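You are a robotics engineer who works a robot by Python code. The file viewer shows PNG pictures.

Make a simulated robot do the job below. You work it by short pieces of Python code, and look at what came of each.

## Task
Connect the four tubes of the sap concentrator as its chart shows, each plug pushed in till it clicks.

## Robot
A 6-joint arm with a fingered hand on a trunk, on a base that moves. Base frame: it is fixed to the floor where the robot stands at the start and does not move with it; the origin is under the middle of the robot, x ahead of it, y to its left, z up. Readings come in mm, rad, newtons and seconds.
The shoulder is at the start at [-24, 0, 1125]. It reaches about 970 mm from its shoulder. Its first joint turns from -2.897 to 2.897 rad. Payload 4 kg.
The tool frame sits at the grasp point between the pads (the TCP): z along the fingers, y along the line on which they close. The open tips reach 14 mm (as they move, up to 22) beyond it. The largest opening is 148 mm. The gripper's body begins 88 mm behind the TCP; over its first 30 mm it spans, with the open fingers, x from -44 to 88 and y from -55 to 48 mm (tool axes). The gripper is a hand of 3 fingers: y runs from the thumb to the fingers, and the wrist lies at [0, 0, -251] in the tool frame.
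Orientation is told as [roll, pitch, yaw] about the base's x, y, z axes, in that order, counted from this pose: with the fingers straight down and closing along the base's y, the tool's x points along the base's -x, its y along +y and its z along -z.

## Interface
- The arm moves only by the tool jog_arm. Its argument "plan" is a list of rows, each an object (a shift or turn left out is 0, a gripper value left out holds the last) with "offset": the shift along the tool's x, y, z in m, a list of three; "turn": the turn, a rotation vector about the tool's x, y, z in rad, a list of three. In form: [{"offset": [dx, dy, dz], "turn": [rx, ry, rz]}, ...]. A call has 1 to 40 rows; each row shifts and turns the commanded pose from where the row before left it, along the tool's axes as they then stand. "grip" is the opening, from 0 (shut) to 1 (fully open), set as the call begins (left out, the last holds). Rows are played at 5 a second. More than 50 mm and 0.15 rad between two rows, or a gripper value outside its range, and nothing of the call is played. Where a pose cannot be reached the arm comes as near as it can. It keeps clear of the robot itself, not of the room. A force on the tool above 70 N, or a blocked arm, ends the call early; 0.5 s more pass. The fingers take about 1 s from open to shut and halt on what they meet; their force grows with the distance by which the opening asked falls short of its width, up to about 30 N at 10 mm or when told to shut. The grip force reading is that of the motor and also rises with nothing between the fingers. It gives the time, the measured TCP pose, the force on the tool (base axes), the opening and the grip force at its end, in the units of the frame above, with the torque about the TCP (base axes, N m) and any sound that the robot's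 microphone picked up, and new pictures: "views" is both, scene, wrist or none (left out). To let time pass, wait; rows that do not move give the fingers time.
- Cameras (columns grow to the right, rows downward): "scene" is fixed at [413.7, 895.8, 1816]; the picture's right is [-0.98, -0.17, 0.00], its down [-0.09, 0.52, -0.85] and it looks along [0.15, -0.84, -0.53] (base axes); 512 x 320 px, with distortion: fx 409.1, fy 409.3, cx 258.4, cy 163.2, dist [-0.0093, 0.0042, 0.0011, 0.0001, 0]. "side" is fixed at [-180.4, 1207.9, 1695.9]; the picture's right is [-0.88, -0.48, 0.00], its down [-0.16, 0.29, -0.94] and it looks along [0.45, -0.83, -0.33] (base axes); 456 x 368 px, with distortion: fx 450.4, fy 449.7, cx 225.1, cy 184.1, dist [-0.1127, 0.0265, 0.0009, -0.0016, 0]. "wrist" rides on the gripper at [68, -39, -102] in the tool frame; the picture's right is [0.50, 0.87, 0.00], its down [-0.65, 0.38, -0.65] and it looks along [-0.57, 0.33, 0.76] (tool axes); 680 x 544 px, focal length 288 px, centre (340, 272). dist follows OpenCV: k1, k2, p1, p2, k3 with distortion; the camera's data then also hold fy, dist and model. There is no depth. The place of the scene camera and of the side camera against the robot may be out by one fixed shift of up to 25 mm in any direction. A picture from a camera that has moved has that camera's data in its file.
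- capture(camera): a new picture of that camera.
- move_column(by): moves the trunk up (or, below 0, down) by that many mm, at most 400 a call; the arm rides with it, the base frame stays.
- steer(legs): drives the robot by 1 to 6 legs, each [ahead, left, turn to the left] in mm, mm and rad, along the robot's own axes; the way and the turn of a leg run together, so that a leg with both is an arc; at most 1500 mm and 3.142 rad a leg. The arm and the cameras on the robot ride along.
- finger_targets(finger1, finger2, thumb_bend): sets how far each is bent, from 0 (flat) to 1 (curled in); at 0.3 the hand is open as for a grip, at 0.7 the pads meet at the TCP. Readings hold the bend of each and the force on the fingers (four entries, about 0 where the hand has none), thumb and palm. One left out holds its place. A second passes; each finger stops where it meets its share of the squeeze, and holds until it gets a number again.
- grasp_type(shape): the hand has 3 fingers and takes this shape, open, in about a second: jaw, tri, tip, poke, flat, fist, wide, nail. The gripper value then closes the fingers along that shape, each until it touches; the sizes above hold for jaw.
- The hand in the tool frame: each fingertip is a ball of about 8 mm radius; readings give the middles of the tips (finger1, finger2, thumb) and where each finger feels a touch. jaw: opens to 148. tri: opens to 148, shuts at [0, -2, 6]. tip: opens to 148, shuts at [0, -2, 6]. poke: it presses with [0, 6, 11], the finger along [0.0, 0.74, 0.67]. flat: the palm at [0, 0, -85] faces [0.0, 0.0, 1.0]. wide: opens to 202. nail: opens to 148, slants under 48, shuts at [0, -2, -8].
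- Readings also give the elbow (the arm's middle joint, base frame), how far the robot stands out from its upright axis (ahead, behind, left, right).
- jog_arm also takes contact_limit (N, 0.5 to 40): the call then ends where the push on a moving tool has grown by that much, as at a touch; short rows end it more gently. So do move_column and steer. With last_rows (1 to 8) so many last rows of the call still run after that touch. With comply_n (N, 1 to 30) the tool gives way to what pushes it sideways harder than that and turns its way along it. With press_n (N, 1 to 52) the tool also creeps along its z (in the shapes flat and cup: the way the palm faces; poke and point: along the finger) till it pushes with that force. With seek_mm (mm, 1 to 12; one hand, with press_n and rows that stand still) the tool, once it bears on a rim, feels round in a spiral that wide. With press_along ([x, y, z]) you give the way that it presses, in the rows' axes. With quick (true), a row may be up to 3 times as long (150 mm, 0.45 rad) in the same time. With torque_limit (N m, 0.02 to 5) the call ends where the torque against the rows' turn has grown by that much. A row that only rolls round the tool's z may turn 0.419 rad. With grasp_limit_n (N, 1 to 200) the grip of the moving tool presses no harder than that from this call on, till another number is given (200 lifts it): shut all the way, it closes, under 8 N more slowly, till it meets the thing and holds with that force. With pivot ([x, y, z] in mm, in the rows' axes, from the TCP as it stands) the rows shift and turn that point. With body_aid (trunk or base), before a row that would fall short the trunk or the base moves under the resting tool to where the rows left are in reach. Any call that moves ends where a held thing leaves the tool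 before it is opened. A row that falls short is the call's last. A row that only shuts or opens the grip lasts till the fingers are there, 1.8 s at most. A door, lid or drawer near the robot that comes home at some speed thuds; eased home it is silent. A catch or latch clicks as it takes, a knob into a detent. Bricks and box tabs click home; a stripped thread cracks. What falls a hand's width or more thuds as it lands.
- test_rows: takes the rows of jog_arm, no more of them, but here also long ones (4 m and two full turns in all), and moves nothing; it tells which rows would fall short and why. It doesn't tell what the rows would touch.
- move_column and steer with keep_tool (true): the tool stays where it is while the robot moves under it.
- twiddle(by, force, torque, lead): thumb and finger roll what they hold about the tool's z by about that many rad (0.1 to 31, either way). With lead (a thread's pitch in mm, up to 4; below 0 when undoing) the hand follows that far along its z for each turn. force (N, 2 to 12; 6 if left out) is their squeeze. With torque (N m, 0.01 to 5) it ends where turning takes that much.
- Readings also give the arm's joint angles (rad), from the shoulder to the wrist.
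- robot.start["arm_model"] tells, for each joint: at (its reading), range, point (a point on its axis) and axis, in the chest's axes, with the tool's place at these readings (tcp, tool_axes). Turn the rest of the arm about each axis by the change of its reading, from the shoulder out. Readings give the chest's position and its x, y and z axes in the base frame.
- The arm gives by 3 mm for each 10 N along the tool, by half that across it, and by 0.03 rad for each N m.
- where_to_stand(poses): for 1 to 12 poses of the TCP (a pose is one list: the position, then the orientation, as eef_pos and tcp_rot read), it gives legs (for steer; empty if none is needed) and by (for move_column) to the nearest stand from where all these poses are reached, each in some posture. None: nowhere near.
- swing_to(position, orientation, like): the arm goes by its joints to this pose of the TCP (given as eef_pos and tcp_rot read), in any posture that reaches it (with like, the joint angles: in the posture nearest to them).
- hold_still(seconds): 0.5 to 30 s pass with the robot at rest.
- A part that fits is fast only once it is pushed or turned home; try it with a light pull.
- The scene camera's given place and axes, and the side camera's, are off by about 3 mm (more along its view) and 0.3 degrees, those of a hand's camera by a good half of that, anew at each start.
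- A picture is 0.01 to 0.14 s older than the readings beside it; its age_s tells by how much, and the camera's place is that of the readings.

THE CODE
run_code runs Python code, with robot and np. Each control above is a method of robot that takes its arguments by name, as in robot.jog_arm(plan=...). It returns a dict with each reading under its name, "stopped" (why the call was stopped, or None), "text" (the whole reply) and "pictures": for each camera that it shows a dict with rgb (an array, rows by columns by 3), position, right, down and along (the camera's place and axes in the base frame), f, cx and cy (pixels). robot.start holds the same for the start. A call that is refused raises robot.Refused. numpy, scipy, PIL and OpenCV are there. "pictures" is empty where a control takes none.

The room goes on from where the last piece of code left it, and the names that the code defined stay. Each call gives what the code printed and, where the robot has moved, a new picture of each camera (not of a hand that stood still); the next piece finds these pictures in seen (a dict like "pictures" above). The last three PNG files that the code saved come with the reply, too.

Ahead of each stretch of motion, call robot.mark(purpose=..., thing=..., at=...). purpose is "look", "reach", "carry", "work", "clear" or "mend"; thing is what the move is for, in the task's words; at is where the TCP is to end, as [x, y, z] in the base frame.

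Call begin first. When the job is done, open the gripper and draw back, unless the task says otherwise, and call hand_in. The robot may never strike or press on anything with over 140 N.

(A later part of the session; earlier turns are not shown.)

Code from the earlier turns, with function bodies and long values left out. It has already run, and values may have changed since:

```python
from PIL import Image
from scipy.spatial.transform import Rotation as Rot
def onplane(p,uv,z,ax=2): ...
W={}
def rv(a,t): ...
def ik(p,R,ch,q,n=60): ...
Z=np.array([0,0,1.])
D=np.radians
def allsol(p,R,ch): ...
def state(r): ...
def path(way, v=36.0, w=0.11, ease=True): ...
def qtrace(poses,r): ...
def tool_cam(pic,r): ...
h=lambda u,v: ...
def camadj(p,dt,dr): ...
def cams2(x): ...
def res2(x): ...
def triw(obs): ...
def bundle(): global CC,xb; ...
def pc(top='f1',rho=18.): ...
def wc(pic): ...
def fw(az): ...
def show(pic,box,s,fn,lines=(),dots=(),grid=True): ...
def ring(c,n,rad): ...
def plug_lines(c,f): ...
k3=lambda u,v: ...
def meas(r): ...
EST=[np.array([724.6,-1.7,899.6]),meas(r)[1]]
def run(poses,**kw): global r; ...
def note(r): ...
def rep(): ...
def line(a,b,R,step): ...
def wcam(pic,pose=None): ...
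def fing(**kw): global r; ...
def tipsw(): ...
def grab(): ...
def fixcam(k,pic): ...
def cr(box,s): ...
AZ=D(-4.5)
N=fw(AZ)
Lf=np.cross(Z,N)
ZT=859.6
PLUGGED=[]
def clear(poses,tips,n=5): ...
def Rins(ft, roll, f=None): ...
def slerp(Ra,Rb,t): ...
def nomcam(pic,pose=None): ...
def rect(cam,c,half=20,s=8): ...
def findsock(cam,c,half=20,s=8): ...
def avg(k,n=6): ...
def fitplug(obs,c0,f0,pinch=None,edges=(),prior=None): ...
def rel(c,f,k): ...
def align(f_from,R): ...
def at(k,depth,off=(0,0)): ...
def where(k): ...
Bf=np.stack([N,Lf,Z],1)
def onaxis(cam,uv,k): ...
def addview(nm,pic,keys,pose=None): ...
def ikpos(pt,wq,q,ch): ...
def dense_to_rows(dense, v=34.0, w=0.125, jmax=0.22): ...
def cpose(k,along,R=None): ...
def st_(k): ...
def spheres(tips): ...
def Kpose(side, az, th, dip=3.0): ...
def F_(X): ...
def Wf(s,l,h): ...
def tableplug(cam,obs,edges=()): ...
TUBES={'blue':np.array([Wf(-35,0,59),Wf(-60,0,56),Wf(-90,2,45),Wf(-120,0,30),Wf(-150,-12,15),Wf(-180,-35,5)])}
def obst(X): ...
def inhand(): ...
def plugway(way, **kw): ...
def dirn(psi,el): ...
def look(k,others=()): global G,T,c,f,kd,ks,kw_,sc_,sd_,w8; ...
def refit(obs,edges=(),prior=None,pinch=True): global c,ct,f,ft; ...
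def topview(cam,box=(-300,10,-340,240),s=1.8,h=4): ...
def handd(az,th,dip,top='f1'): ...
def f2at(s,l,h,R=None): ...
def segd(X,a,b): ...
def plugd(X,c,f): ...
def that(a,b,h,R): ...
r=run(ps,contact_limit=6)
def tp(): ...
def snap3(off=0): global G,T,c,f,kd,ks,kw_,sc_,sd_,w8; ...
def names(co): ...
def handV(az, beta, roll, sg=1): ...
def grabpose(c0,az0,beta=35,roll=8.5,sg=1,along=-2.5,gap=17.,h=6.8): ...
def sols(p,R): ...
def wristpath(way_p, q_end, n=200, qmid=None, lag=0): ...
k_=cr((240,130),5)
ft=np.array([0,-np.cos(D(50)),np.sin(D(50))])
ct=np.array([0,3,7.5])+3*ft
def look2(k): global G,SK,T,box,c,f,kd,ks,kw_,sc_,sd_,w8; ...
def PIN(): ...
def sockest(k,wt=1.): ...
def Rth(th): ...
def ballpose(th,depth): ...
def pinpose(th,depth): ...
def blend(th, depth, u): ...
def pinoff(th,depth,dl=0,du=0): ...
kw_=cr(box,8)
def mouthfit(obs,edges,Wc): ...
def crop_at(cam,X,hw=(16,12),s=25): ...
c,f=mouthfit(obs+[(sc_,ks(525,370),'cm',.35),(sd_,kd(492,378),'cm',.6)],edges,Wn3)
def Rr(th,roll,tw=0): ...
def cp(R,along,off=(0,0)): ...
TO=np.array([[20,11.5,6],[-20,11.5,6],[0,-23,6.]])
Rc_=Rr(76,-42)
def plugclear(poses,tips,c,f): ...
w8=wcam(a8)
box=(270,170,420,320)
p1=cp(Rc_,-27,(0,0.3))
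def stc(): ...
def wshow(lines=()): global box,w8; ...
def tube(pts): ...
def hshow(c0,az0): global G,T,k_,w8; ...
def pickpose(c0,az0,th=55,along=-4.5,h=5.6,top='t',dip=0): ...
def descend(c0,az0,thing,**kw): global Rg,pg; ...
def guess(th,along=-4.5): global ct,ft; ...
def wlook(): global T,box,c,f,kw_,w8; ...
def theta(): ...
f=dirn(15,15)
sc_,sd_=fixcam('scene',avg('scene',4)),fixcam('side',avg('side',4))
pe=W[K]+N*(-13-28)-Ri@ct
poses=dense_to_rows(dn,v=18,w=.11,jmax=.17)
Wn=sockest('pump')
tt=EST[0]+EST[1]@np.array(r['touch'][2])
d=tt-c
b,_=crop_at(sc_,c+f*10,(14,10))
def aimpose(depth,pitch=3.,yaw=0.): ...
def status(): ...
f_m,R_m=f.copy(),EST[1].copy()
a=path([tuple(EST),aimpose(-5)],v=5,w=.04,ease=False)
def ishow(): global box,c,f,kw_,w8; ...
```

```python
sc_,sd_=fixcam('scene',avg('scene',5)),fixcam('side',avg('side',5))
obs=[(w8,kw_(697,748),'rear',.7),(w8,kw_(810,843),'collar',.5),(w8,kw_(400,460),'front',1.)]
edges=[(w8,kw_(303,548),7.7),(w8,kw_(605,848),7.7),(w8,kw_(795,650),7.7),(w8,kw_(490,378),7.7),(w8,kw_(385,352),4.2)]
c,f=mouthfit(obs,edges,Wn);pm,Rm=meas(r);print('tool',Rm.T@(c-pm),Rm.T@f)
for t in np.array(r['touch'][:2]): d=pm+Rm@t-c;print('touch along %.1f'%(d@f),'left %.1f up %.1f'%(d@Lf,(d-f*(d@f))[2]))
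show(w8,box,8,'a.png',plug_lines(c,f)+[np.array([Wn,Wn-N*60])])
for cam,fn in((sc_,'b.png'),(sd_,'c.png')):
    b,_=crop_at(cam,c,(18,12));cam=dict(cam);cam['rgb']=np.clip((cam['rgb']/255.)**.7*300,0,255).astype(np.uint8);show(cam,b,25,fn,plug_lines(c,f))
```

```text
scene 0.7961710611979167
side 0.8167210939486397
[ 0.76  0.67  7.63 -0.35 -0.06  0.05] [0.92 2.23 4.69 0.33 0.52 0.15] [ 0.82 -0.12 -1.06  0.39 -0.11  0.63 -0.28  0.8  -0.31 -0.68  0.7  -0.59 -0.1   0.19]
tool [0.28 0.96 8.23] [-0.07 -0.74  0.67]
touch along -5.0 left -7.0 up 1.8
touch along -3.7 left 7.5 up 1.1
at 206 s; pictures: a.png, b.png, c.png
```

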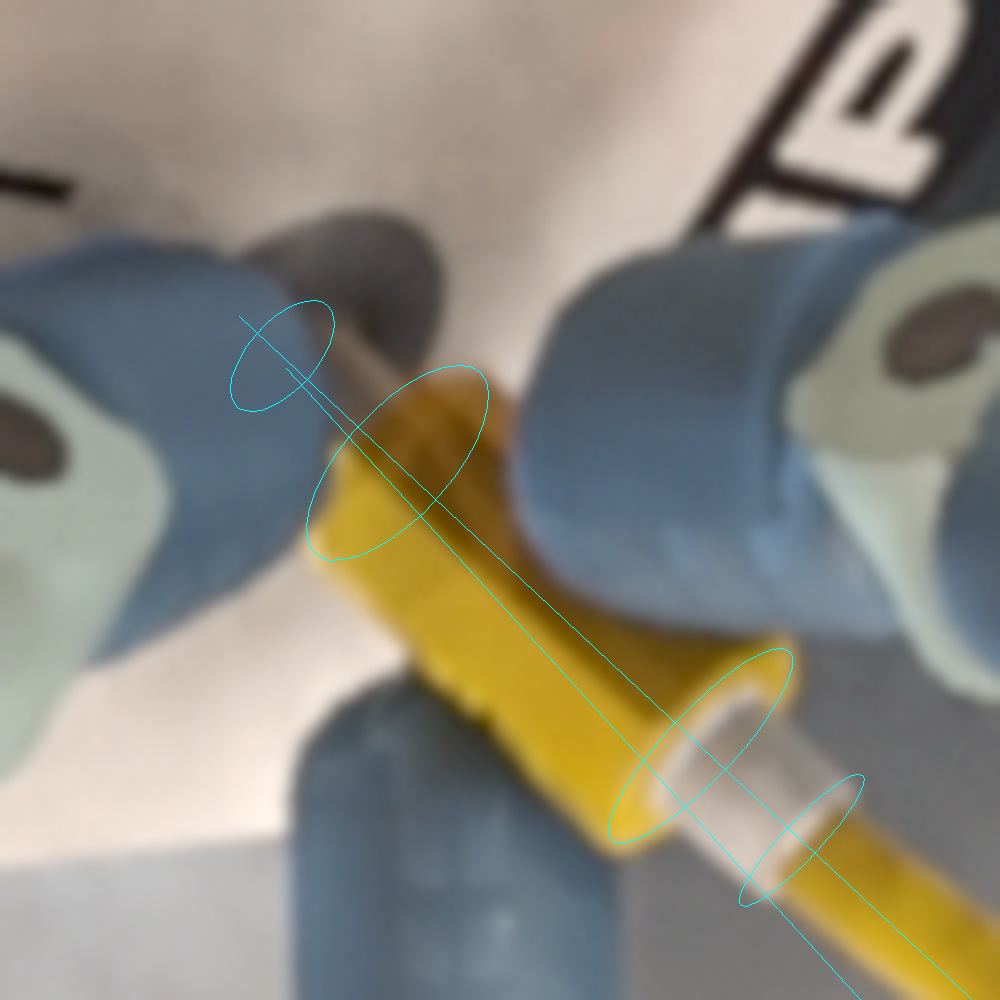

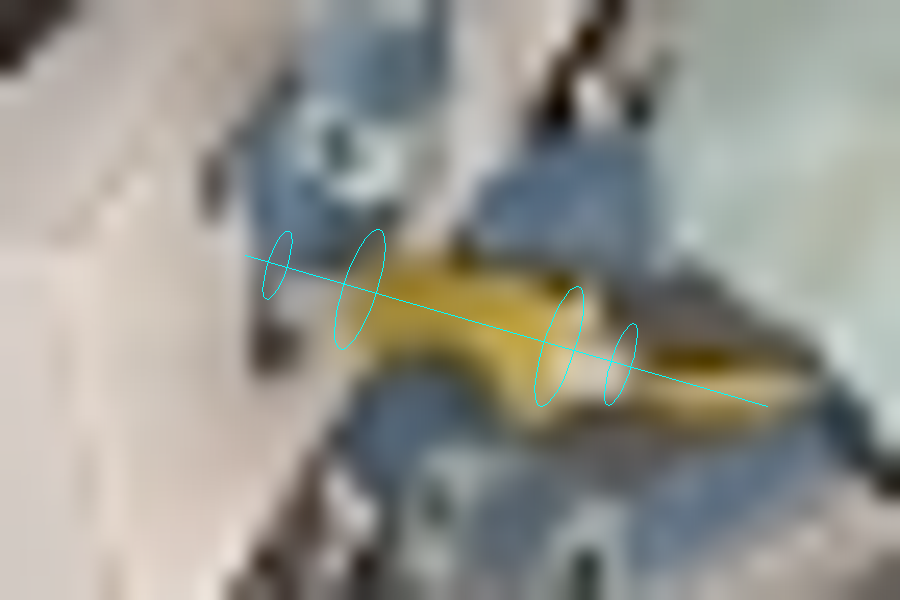

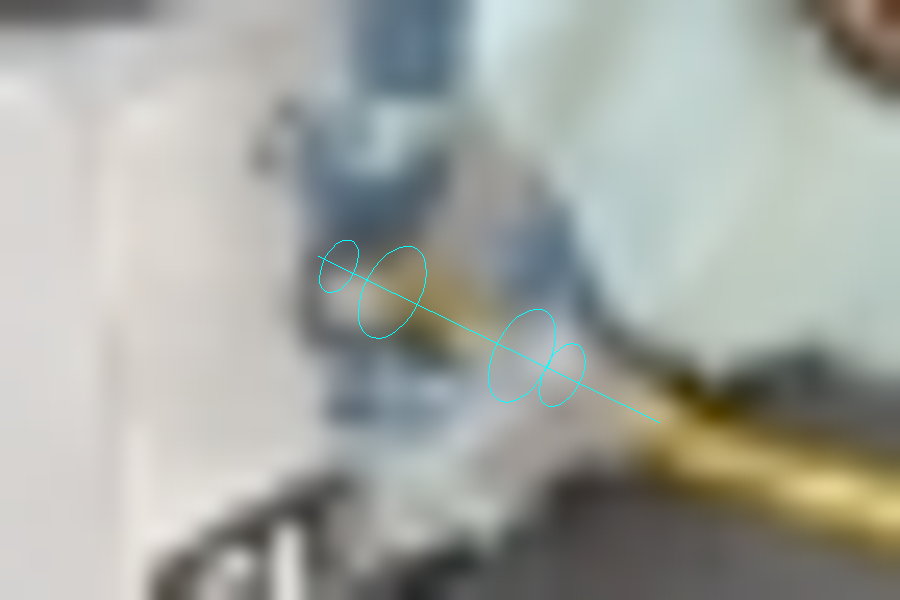

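```python
pa,Ra=EST;Pt=np.array(r['touch'][:2]).mean(0);P0=pa+Ra@Pt;print((P0-Wn)@Bf)
def pp(dn_,du,dth,dl=0):
    R=rv(Ra[:,0],D(dth)*sgn)@Ra;return P0+N*dn_+Z*du+Lf*dl-R@Pt,R
sgn=1 if (rv(Ra[:,0],.1)@Ra)[:,2]@N>Ra[:,2]@N else -1
run([pp(0,1.5,1.5),pp(0,3.2,3.5),pp(.2,4.6,5.5),pp(.5,5,7)]+[pp(x,4.7,7) for x in (1.7,3,4.2,5.2)],contact_limit=5.5)
pm,Rm=meas(r);print('pinch',(pm+Rm@Pt-Wn)@Bf);status();ishow()
```

```text
[-27.35  -0.4   -2.33]
pinch [-22.7   -0.05   2.05]
ball: depth 8.8 left 0.2 up 8.0 F [-5.01 -1.3  -0.5 ] [11.4, 11.4, 0.0, 0.0, 2.3, 0.0] [[13.2, 2.5, 3.7], [-12.5, 4.1, 4.1], [-0.2, -18.6, 5.1]] ['touch: [[8.8, 3.6, 4.0], [-7.3, 3.7, 5.5], [-5.9, -20.2, 14.8]]']
wrist 1.1276104743367936
at 208 s; pictures: scene, wrist, side, a.png
```

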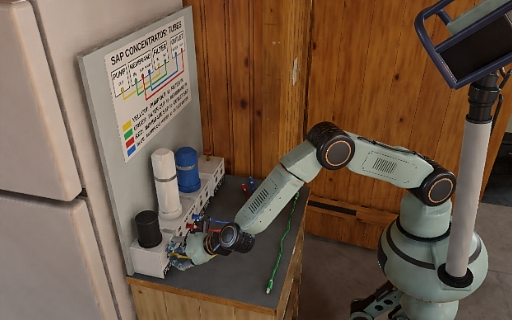

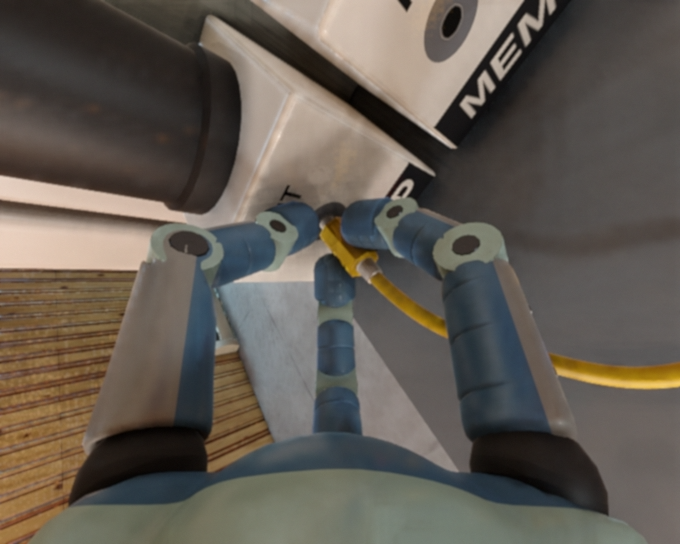

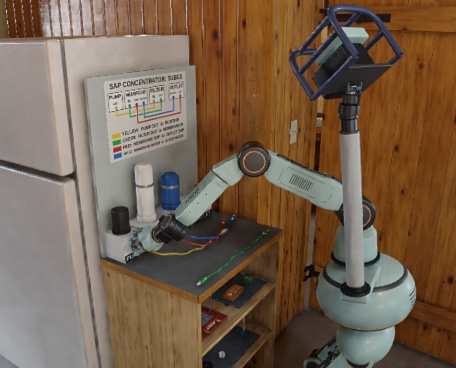

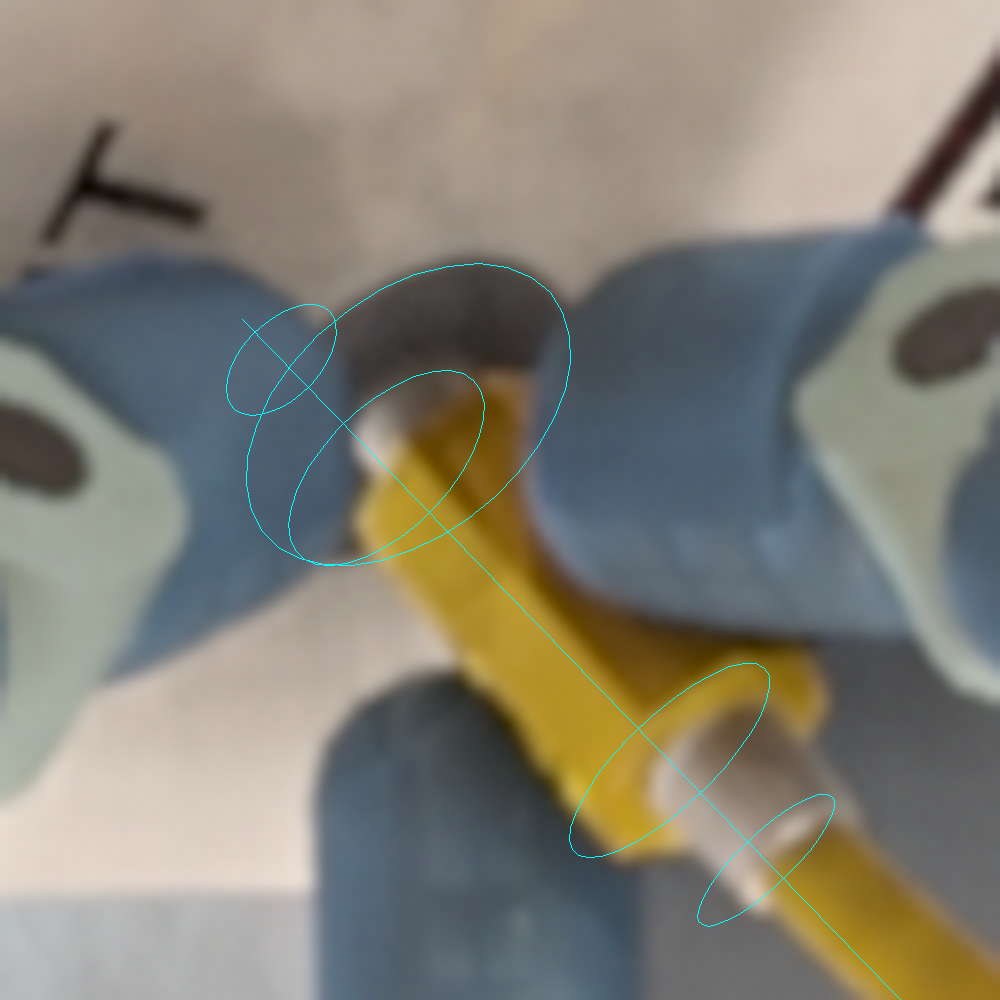

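```python
def tocentric(Rc2,along=-24.,drop=.8,grip=.19):
    global Rc_,p1
    Rc_=Rc2;pa,Ra=EST;P0=pa+Ra@[0,0,6];P1=Wn+N*along-Z*drop
    us=[(.12,2.5),(.3,3.2),(.52,2.5),(.75,1.2),(.92,.3),(1,0)]
    n=Rot.from_matrix(Ra.T@Rc_).magnitude()
    if n*.23>.145: us=[(.08,2.5),(.2,3.2),(.36,3),(.52,2.5),(.68,1.7),(.83,.8),(.95,.2),(1,0)]
    poses=[]
    for u,b in us:
        R=slerp(Ra,Rc_,u);poses.append((P0+(P1-P0)*min(1,u*1.15)-N*b-R@[0,0,6],R))
    p1=poses[-1][0];return poses
TO2=np.array([[18.6,10.8,6],[-18.6,10.8,6],[0,-21.5,6.]])
poses=tocentric(Rr(78,-8));print(plugclear(poses,TO2,Wn-N*18.5,N),clear(poses[1:],TO2,3),qtrace(poses,r)[-1])
robot.mark(purpose='work',thing='yellow tube plug (new grip along its axis to push it home)',at=[float(x) for x in p1])
run(poses,grip=.19);stc();wshow(plug_lines(Wn-N*18.5,N))
```

```text
[np.float64(4.3), np.float64(4.7), np.float64(5.4), np.float64(5.2), np.float64(4.9), np.float64(5.0)] [('box', (4.1, 'thtip')), ('black', (17.4, 'thtip')), ('table', (25.7, 'f2pip'))] [-0.49  0.99  1.55  0.72 -1.01  2.63  0.  ]
tips at [-23.1   1.1  -0.3] F [ 0.23 -0.38  0.7 ] [0.0, 0.0, 0.0, 0.0, 0.0, 0.0] [[19.6, 10.7, 6.0], [-18.5, 9.3, 6.5], [-0.3, -21.6, 5.2]] []
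wrist 14.76027970011534
at 210 s; pictures: scene, wrist, side, a.png
```

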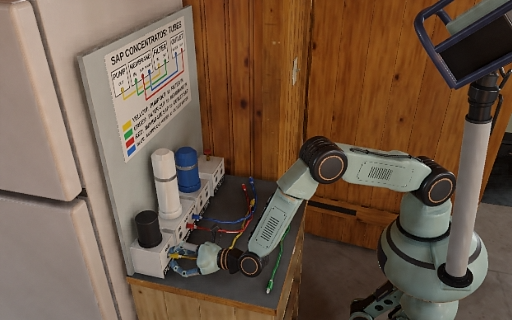

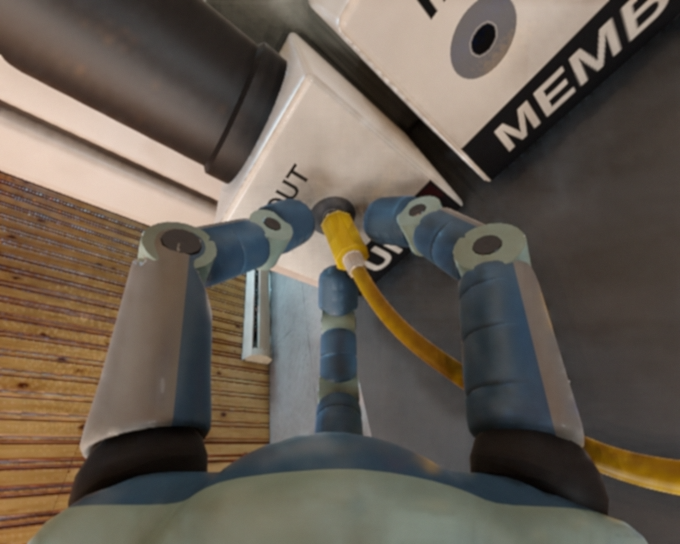

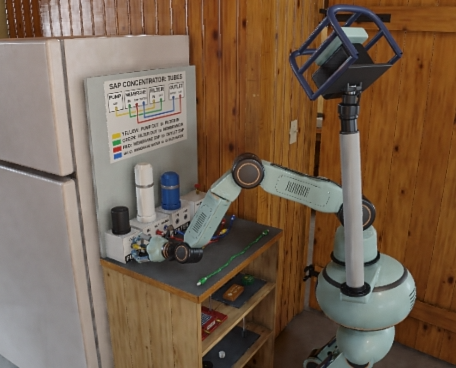

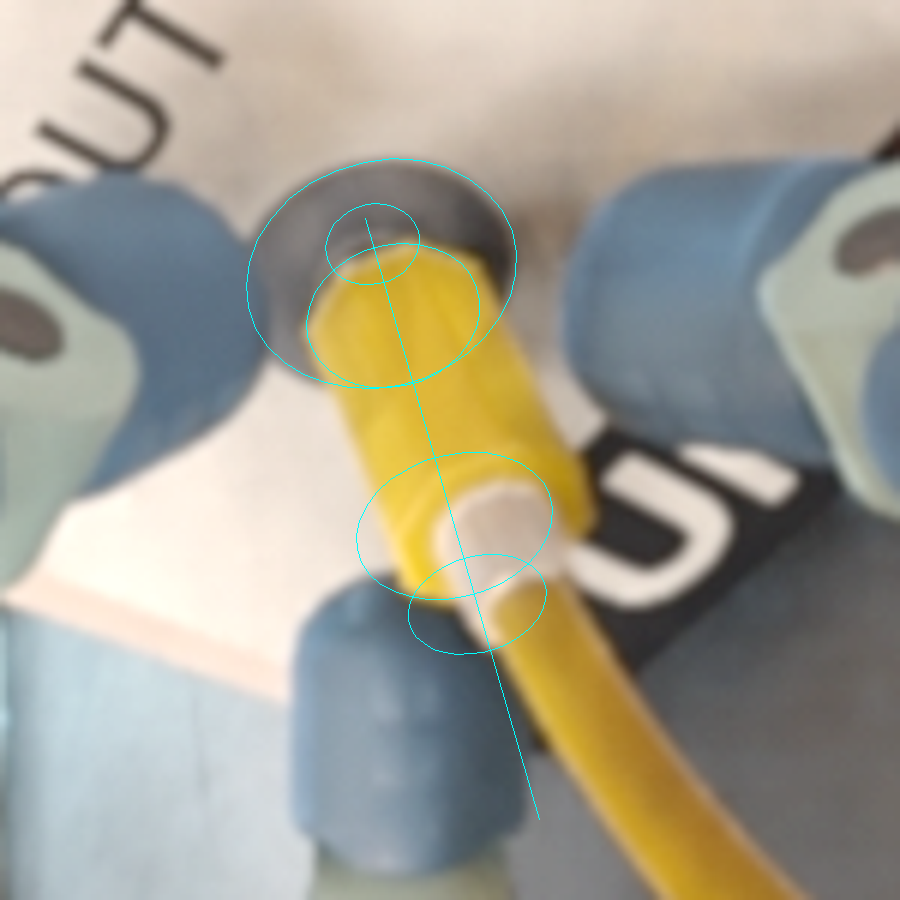

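```python
def pushhome(travel,thing,up=1.0):
    global p2
    p2=p1+Z*up
    robot.mark(purpose='work',thing=thing,at=[float(x) for x in p2+N*travel])
    run([(p1,Rc_),(p1+Z*up/2,Rc_),(p2,Rc_),(p2,Rc_)],grip=0);EST[:]=[p2,Rc_];stc()
    if min(r['finger forces'][j] for j in (0,1))<15 or np.linalg.norm(r['wrist_force'])>8: print('CHECK');return False
    n=int(np.ceil((travel+6.5)/2));run([(p2+N*d,Rc_) for d in np.linspace(0,travel+6.5,n+1)[1:]],contact_limit=22);stc()
    return 'snap' in r['text']
def lightpull(travel):
    run([(p2+N*d,Rc_) for d in (travel+3.5,travel+1,travel-1,travel-1.5)]);stc();EST[:]=[p2+N*(travel-1.5),Rc_]
ok=pushhome(5.5,'yellow tube plug into PUMP OUT');print(ok)
if ok: lightpull(5.5)
wshow(plug_lines(Wn-N*13,N))
```

```text
tips at [-22.6  -0.2   0.4] F [1.49 0.22 1.5 ] [26.8, 25.9, 0.1, 0.0, 24.7, 0.1] [[11.9, 7.2, 5.7], [-10.8, 4.6, 5.3], [-0.4, -10.9, 5.3]] ['touch: [[7.6, 5.0, 4.6], [-7.1, 3.7, 4.9], [0.5, -6.6, 5.9]]']
tips at [-19.7   0.6  -0.1] F [-17.34  -0.16   3.1 ] [30.7, 30.1, 0.1, 0.1, 28.8, 0.1] [[11.9, 7.2, 5.7], [-11.2, 5.3, 4.6], [0.9, -10.0, 3.3]] ['touch: [[8.8, 6.4, 4.6], [-7.2, 4.4, 5.0], [0.0, -6.5, 5.2]]']
False
wrist 3.5843894175317184
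at 213 s; pictures: scene, wrist, side, a.png
```

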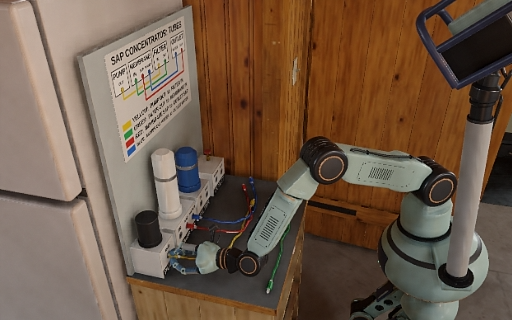

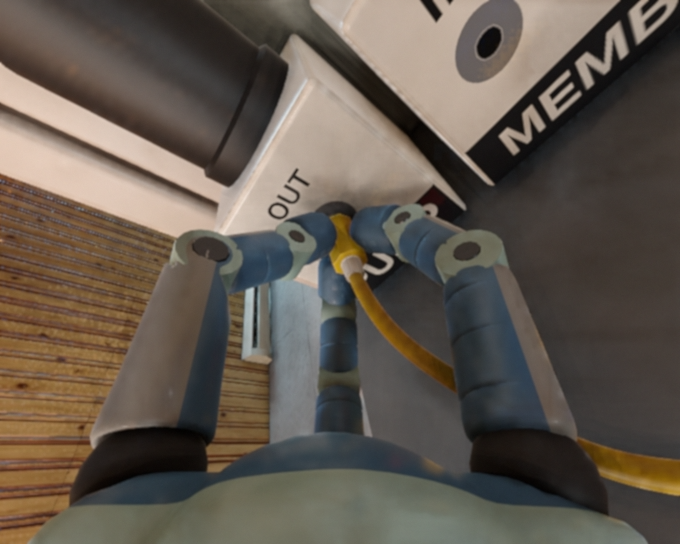

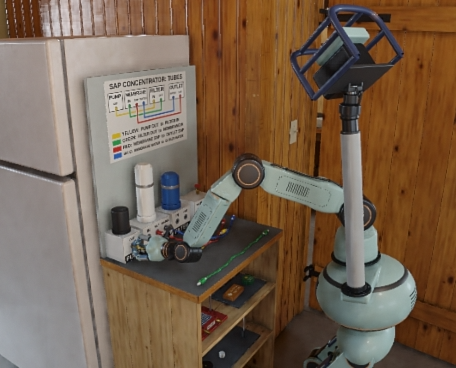

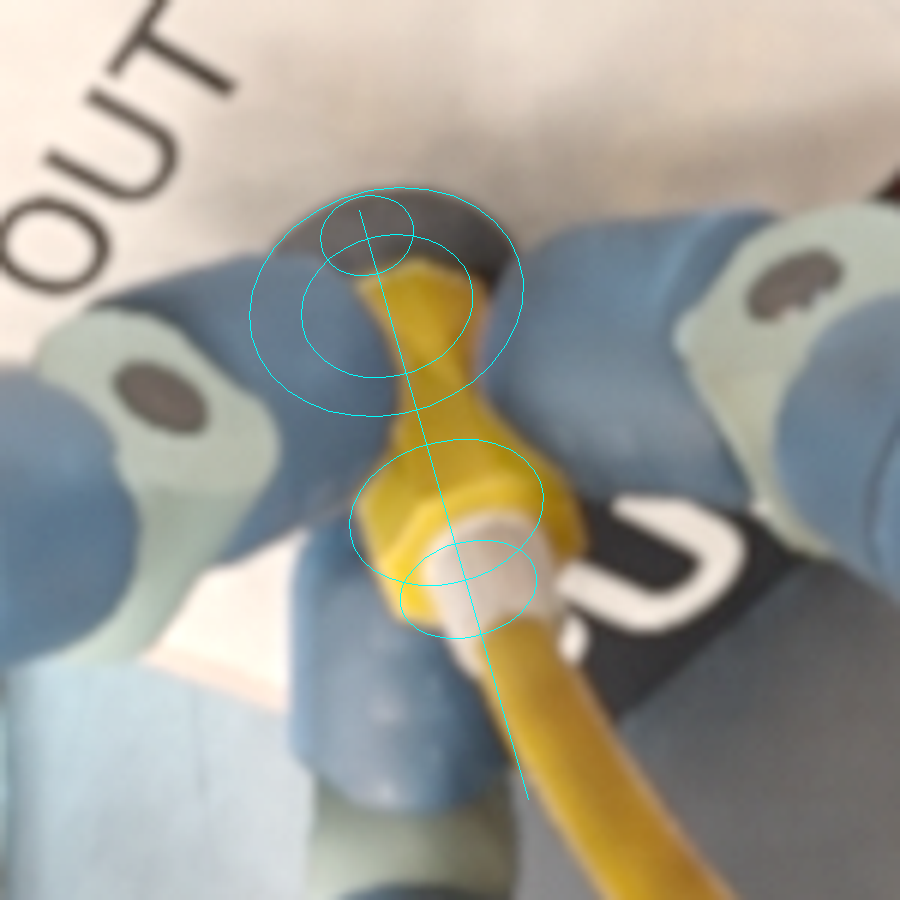

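```python
pa=p2+N*12;EST[:]=[pa,Rc_]
run([(pa+Z*1.3,Rc_),(pa+Z*2.5+N*.5,Rc_),(pa+Z*2.5+N*2,Rc_),(pa+Z*2.5+N*3,Rc_)],contact_limit=12);stc();wshow(plug_lines(Wn-N*13,N));print(F_(EST[0])-F_(p2))
```

```text
tips at [-16.1   0.3   1.1] F [-13.89   1.82  -0.4 ] [32.3, 32.4, 0.1, 0.0, 24.4, 0.0] [[11.9, 8.5, 4.7], [-11.2, 5.3, 4.6], [0.9, -10.0, 3.3]] ['touch: [[8.5, 6.8, 5.2], [-7.3, 4.7, 4.9], [0.1, -5.1, 5.2]]', 'heard: snap']
wrist 0.8180741782006921
[7.86 0.37 0.92]
at 214 s; pictures: scene, wrist, side, a.png
```

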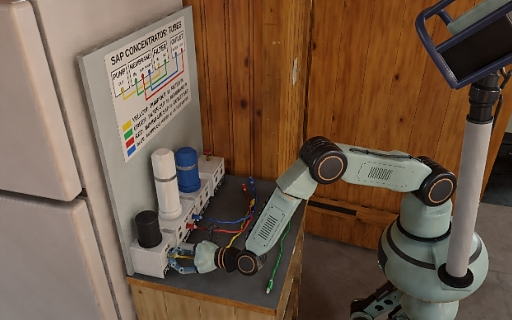

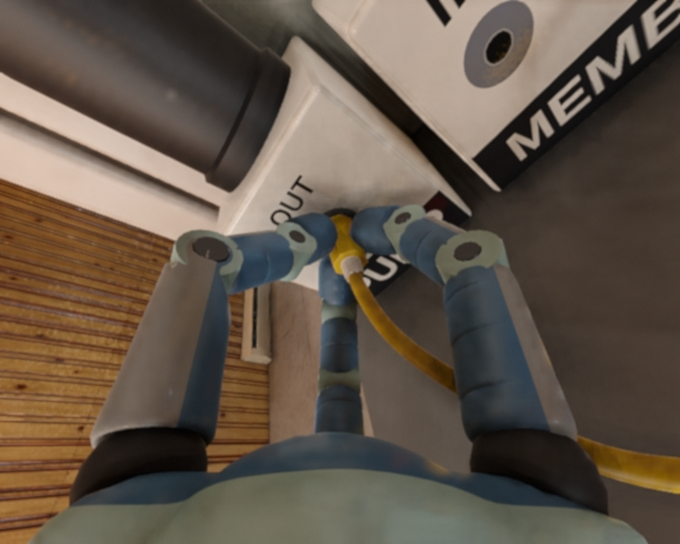

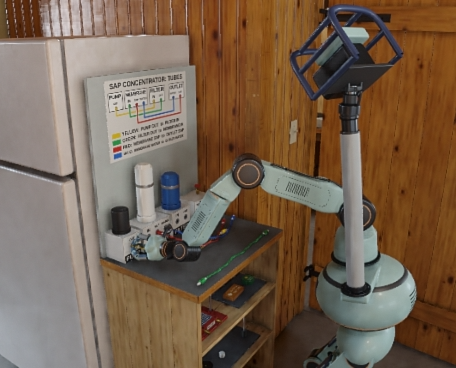

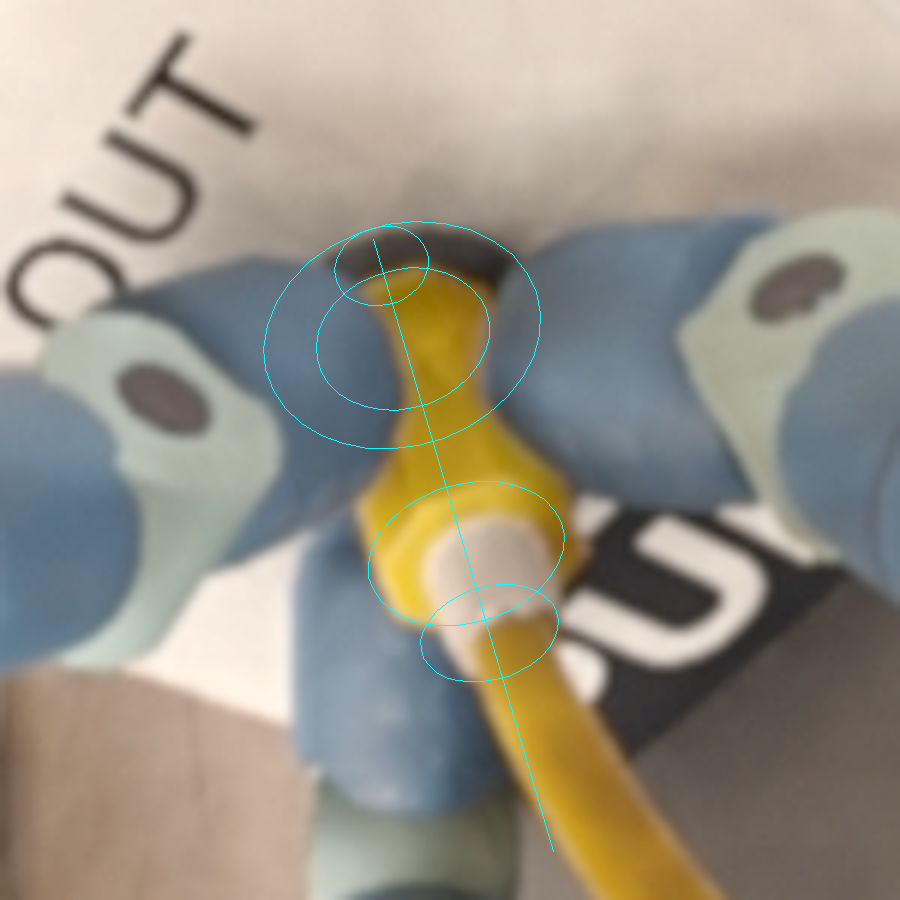

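```python
EST[:]=[pa+Z*2.5+N*3,Rc_];p2=p2+Z*2
run([(p2+N*d,Rc_) for d in (12,9,7,6.5)]);stc();EST[:]=[p2+N*6.5,Rc_];PLUGGED.append('pump')
sc_,sd_=fixcam('scene',avg('scene',6)),fixcam('side',avg('side',6))
def bright(cam): 
    o=dict(cam);o['rgb']=np.clip((cam['rgb']/255.)**.75*300,0,255).astype(np.uint8);return o
Image.fromarray(topview(bright(sc_),(-260,10,-380,120),2.2)).save('b.png');Image.fromarray(topview(bright(sd_),(-260,10,-380,120),2.2)).save('c.png')
show(bright(sc_),(185,160,285,260),10,'a.png')
```

```text
tips at [-15.8   0.5   2.2] F [ 1.79  2.75 -0.8 ] [30.7, 31.6, 0.0, 0.0, 21.1, 0.0] [[11.9, 8.5, 4.7], [-11.2, 5.3, 4.6], [0.9, -10.0, 3.3]] ['touch: [[8.0, 5.8, 5.3], [-6.9, 4.8, 4.3], [0.5, -5.6, 5.1]]']
scene 0.8001485188802083
side 0.8119299040172896
at 215 s; pictures: scene, wrist, side, b.png, c.png, a.png
```

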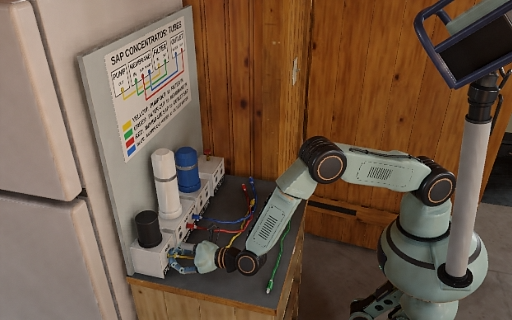

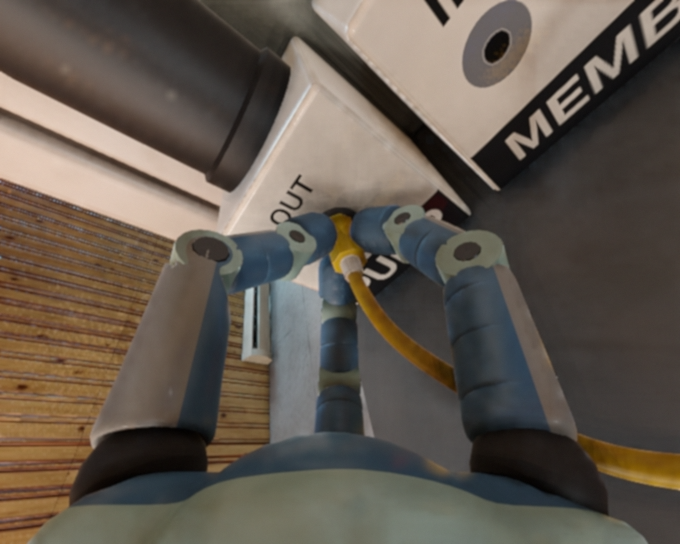

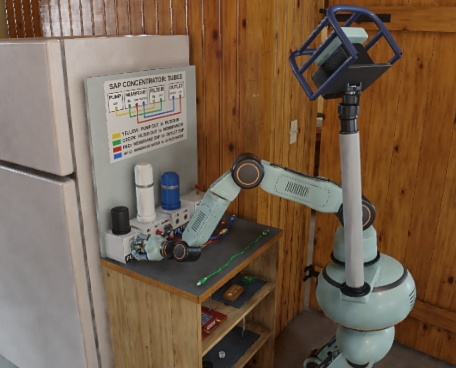

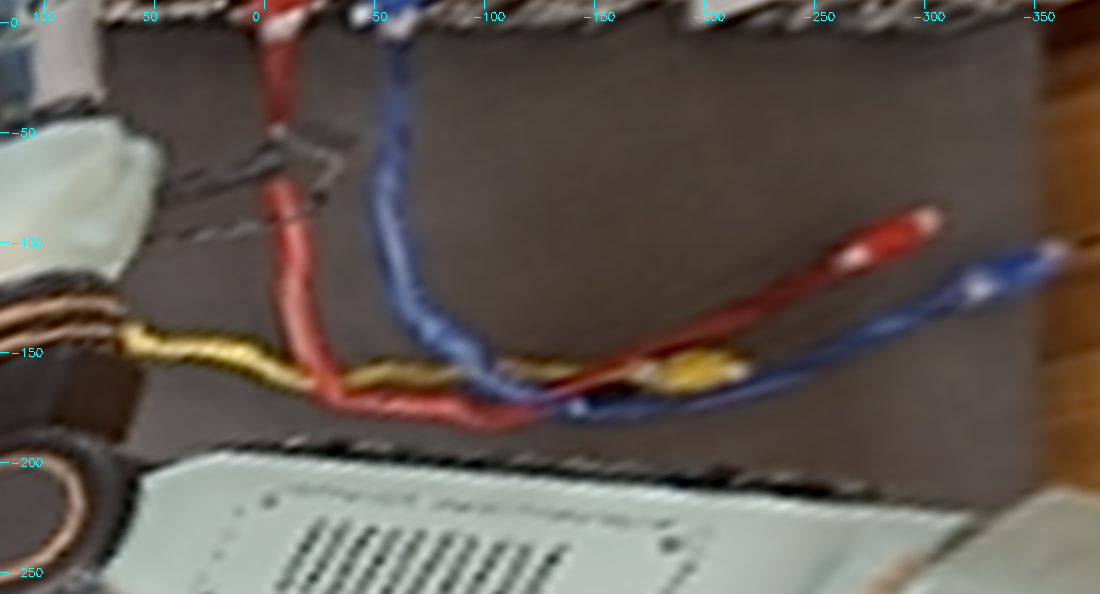

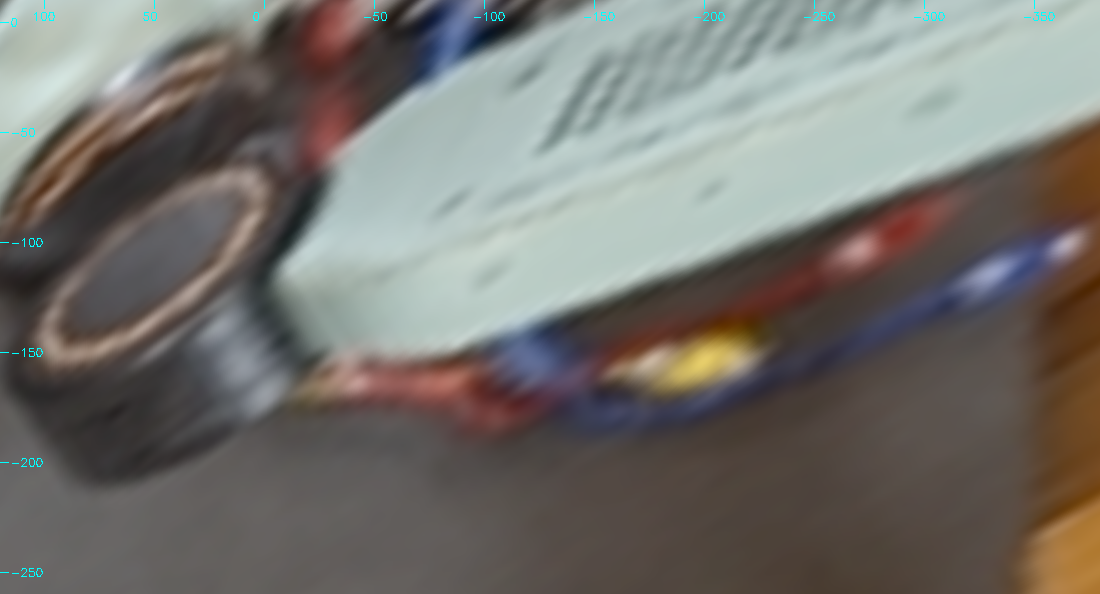

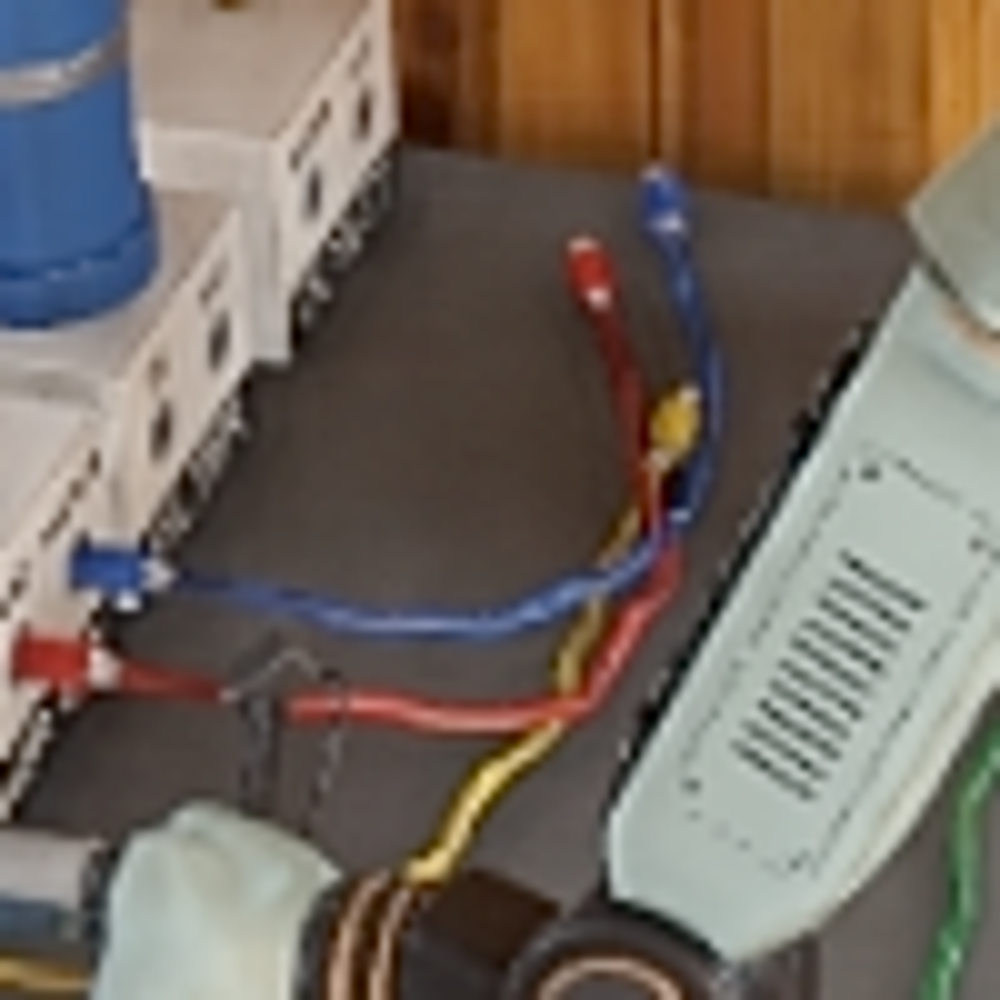

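```python
TUBES['red']=tube([(-34,50,59),(-70,45,55),(-110,28,42),(-148,-10,20),(-172,-60,6),(-178,-110,4),(-157,-160,10),(-128,-222,4),(-106,-267,7)])
TUBES['blue']=tube([(-34,0,59),(-65,-2,57),(-100,-12,48),(-135,-42,32),(-162,-95,16),(-176,-150,6),(-168,-220,4),(-135,-290,4),(-121,-320,7)])
TUBES['yel']=tube([(-34,190,59),(-68,185,55),(-105,165,40),(-130,120,16),(-145,60,4),(-162,-10,4),(-158,-100,4),(-158,-175,6)])
show(bright(sc_),(165,160,285,290),7,'a.png',list(TUBES.values()))
c0=Wf(-97,-285,7.4);az0=AZ+D(-65)
pg,Rg=pickpose(c0,az0,th=52);ph=pg+Z*24-fw(az0)*4
ch=state(r)[3];qe=[q for q in allsol(ph,Rg,ch) if q[2]>0 and q[4]<0][0];print(qe,clear([(pg,Rg)],TO2,6))
pa=EST[0];qa=ik(EST[0],EST[1],ch,state(r)[2])[0];print(F_(pa),qa)
dn=wristpath(([pa,pa-N*14+Z*3,Wf(-56,190,82),Wf(-85,135,112),Wf(-105,-20,125),Wf(-105,-200,95),Wf(-102,-262,62),ph],[0,.06,.14,.27,.5,.76,.9,1]),qe[3:],qmid=[(.06,qa[3:]+[0,.04,.0]),(.25,[.75,-.65,2.55]),(.6,[1.1,-.6,2.45])])
poses=dense_to_rows(dn,v=42,w=.13,jmax=.2);print(len(poses))
for p_,R_ in poses: print(F_(p_).round(0),clear([(p_,R_)],TO,3))
```

```text
[ 0.07  0.79  1.63  1.68 -0.8   2.36] [('table', (-4.0, 'f2tip')), ('tube blue', (-3.3, 'f1dip')), ('tube red', (10.1, 'f1tip')), ('tube yel', (48.7, 'palm')), ('wall', (64.6, 'thtip')), ('box', (65.7, 'f2pip'))]
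[-22.38 189.58  64.18] [-0.48  0.99  1.54  0.72 -1.    2.62]
17
[-34. 190.  66.] [('plug pump', (2.3, 'f2tip')), ('tube yel', (7.0, 'f2tip')), ('box', (13.5, 'thtip'))]
[-50. 190.  77.] [('plug pump', (1.2, 'f2tip')), ('tube yel', (7.8, 'f2tip')), ('box', (28.0, 'thtip'))]
[-68. 178.  94.] [('tube yel', (13.9, 'f2tip')), ('plug pump', (14.7, 'f2tip')), ('box', (44.8, 'thtip'))]
[-83. 143. 110.] [('tube yel', (35.2, 'f2tip')), ('plug pump', (43.3, 'f2tip')), ('box', (60.7, 'thtip'))]
[-92. 104. 117.] [('tube red', (55.1, 'f1tip')), ('plug msap', (56.8, 'f1tip')), ('tube yel', (58.4, 'f2dip'))]
[-98.  64. 121.] [('tube red', (48.7, 'f1tip')), ('plug msap', (58.4, 'f1tip')), ('tube blue', (64.3, 'f1tip'))]
[-102.   24.  124.] [('tube red', (47.4, 'f2tip')), ('tube blue', (52.2, 'f1tip')), ('plug msap', (58.8, 'f2tip'))]
[-105.  -17.  125.] [('tube blue', (48.2, 'f2tip')), ('tube red', (58.3, 'f2dip')), ('plug mwat', (60.3, 'f2tip'))]
[-106.  -57.  123.] [('tube blue', (53.6, 'f2tip')), ('plug mwat', (68.1, 'f2tip')), ('tube red', (71.7, 'f2pip'))]
[-107.  -98.  118.] [('tube blue', (62.2, 'f2mid')), ('tube red', (82.7, 'f2pip')), ('box', (84.1, 'thtip'))]
[-106. -138.  111.] [('tube blue', (69.5, 'f2pip')), ('box', (82.8, 'thtip')), ('tube red', (83.8, 'f1dip'))]
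[-106. -177.  101.] [('tube red', (73.4, 'f1tip')), ('table', (78.6, 'f2tip')), ('tube yel', (79.4, 'f1dip'))]
[-104. -214.   90.] [('tube red', (61.8, 'f1tip')), ('table', (67.6, 'f2tip')), ('tube blue', (71.0, 'f1dip'))]
[-103. -245.   74.] [('tube red', (44.6, 'f1tip')), ('table', (51.9, 'f2tip')), ('tube blue', (52.2, 'f1dip'))]
[-102. -266.   57.] [('tube red', (28.9, 'f1tip')), ('tube blue', (33.3, 'f1tip')), ('table', (35.3, 'f2tip'))]
[-101. -275.   46.] [('tube red', (21.4, 'f1tip')), ('tube blue', (21.7, 'f1tip')), ('table', (24.6, 'f2tip'))]
[-101. -277.   41.] [('tube blue', (16.9, 'f1tip')), ('tube red', (17.8, 'f1tip')), ('table', (19.4, 'f1tip'))]
at 215 s; pictures: a.png
```

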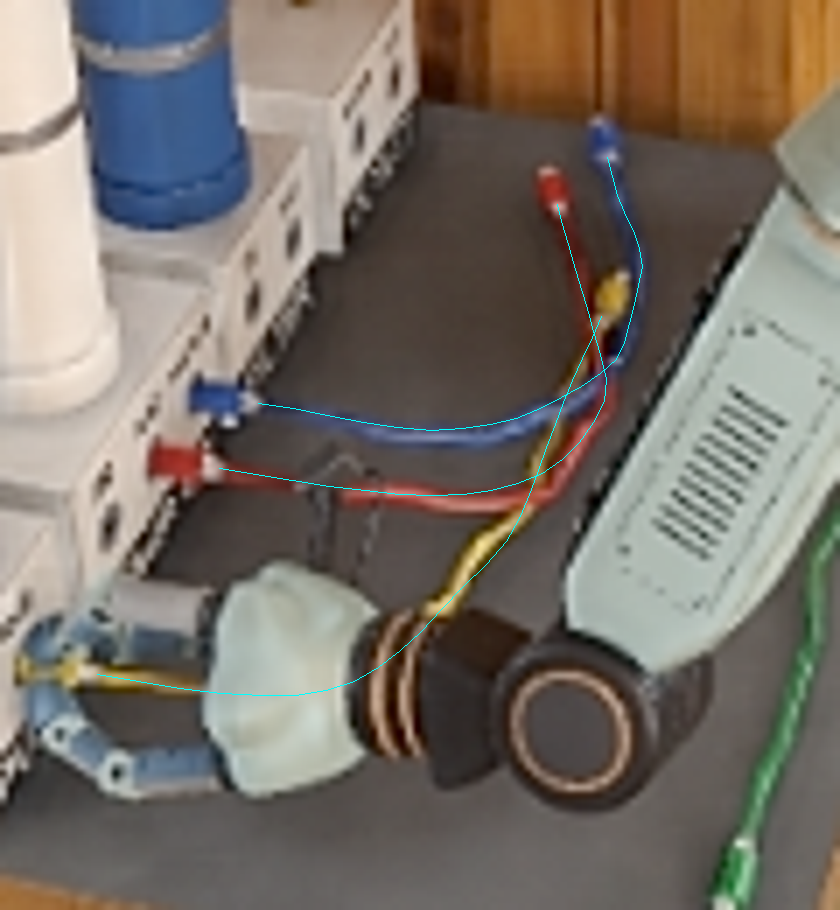

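```python
robot.mark(purpose='clear',thing='yellow tube plug',at=[float(x) for x in poses[2][0]])
run([(pa,EST[1]),(pa-N*1,EST[1]),(pa-N*5+Z*1,EST[1])]+poses[:3],grip=.23);print(note(r),r['wrist_force'])
robot.mark(purpose='reach',thing='red tube right plug',at=[float(x) for x in ph])
run(poses[3:]+[poses[-1]]);tp();hshow(c0,az0)
```

```text
[] [0.3, -0.5, -0.4]
[[-121.7, -284.2, 27.4], [-82.4, -266.5, 26.7], [-93.9, -295.7, 57.3]] [0.4, -0.5, 0.0] [0.61, 0.61, 0.6] [0.1, 0.1, 0.1, 0.1, 0.0, 0.1] [[20.8, 12.5, 6.0], [-22.3, 12.7, 6.9], [0.4, -24.7, 5.1]] []
at 221 s; pictures: scene, wrist, side, a.png
```

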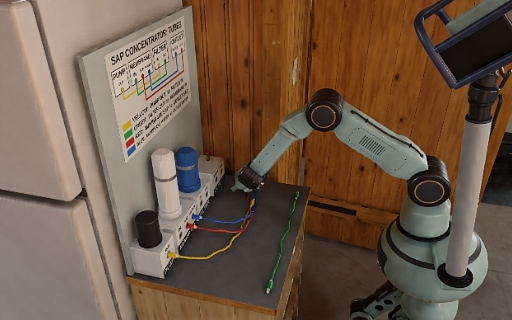

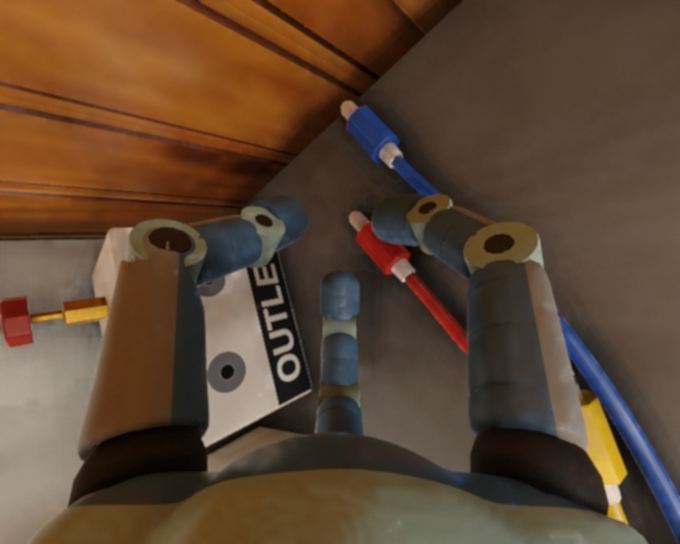

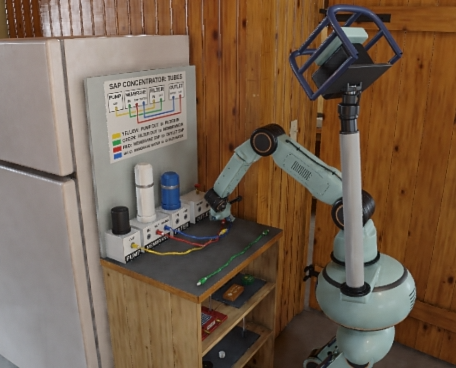

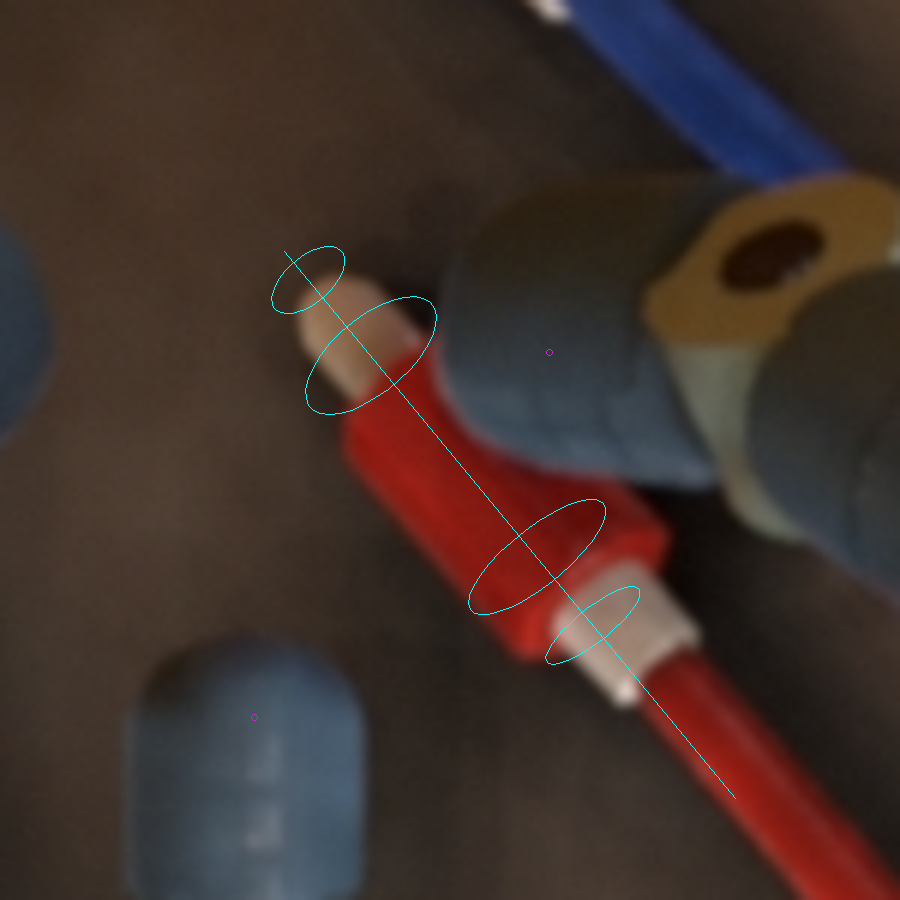

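```python
c0,az0=tableplug(w8,[(k_(340,316),'ball'),(k_(592,595),'rear'),(k_(660,670),'collar')],edges=[(k_(343,450),7.7),(k_(522,658),7.7),(k_(670,535),7.7)])
for uv in [(404,168),(430,192),(570,335),(610,400),(650,465)]: print(F_(onplane(w8,uv,ZT+4)))
cb,azb=tableplug(w8,[((348,108),'ball'),((398,161),'collar')])
for k in('owat','osap'):
    X,_,i=findsock(w8,W[k]);print(k,None if X is None else (X-W[k])@Bf,i)
# wall foot
for uv in [(350,100),(420,40),(270,182)]: print('edge',F_(onplane(w8,uv,ZT)))
```

```text
plug [-100.78 -280.03    7.4 ] heading off the panel normal -62.6 res [ 0.93  0.83  0.15  0.02 -0.69 -0.84  0.2   0.16  0.39  0.9 ]
[-124.79 -312.97    4.  ]
[-133.37 -295.61    4.  ]
[-165.7  -222.21    4.  ]
[-170.02 -198.52    4.  ]
[-173.91 -177.24    4.  ]
plug [-116.02 -336.56    7.4 ] heading off the panel normal -67.4 res [ 1.27  0.72 -0.91 -0.68  0.  ]
owat [-0.    0.03  1.21] (66, array([-0.03, -1.21, 11.95]), np.float64(0.04))
osap [ 0.   -0.34  1.65] (25, array([ 0.34, -1.65, 12.06]), np.float64(0.07))
edge [-104.52 -368.54    0.  ]
edge [-150.21 -365.38    0.  ]
edge [ -12.95 -365.37    0.  ]
at 221 s; pictures: none, as the robot has not moved
```

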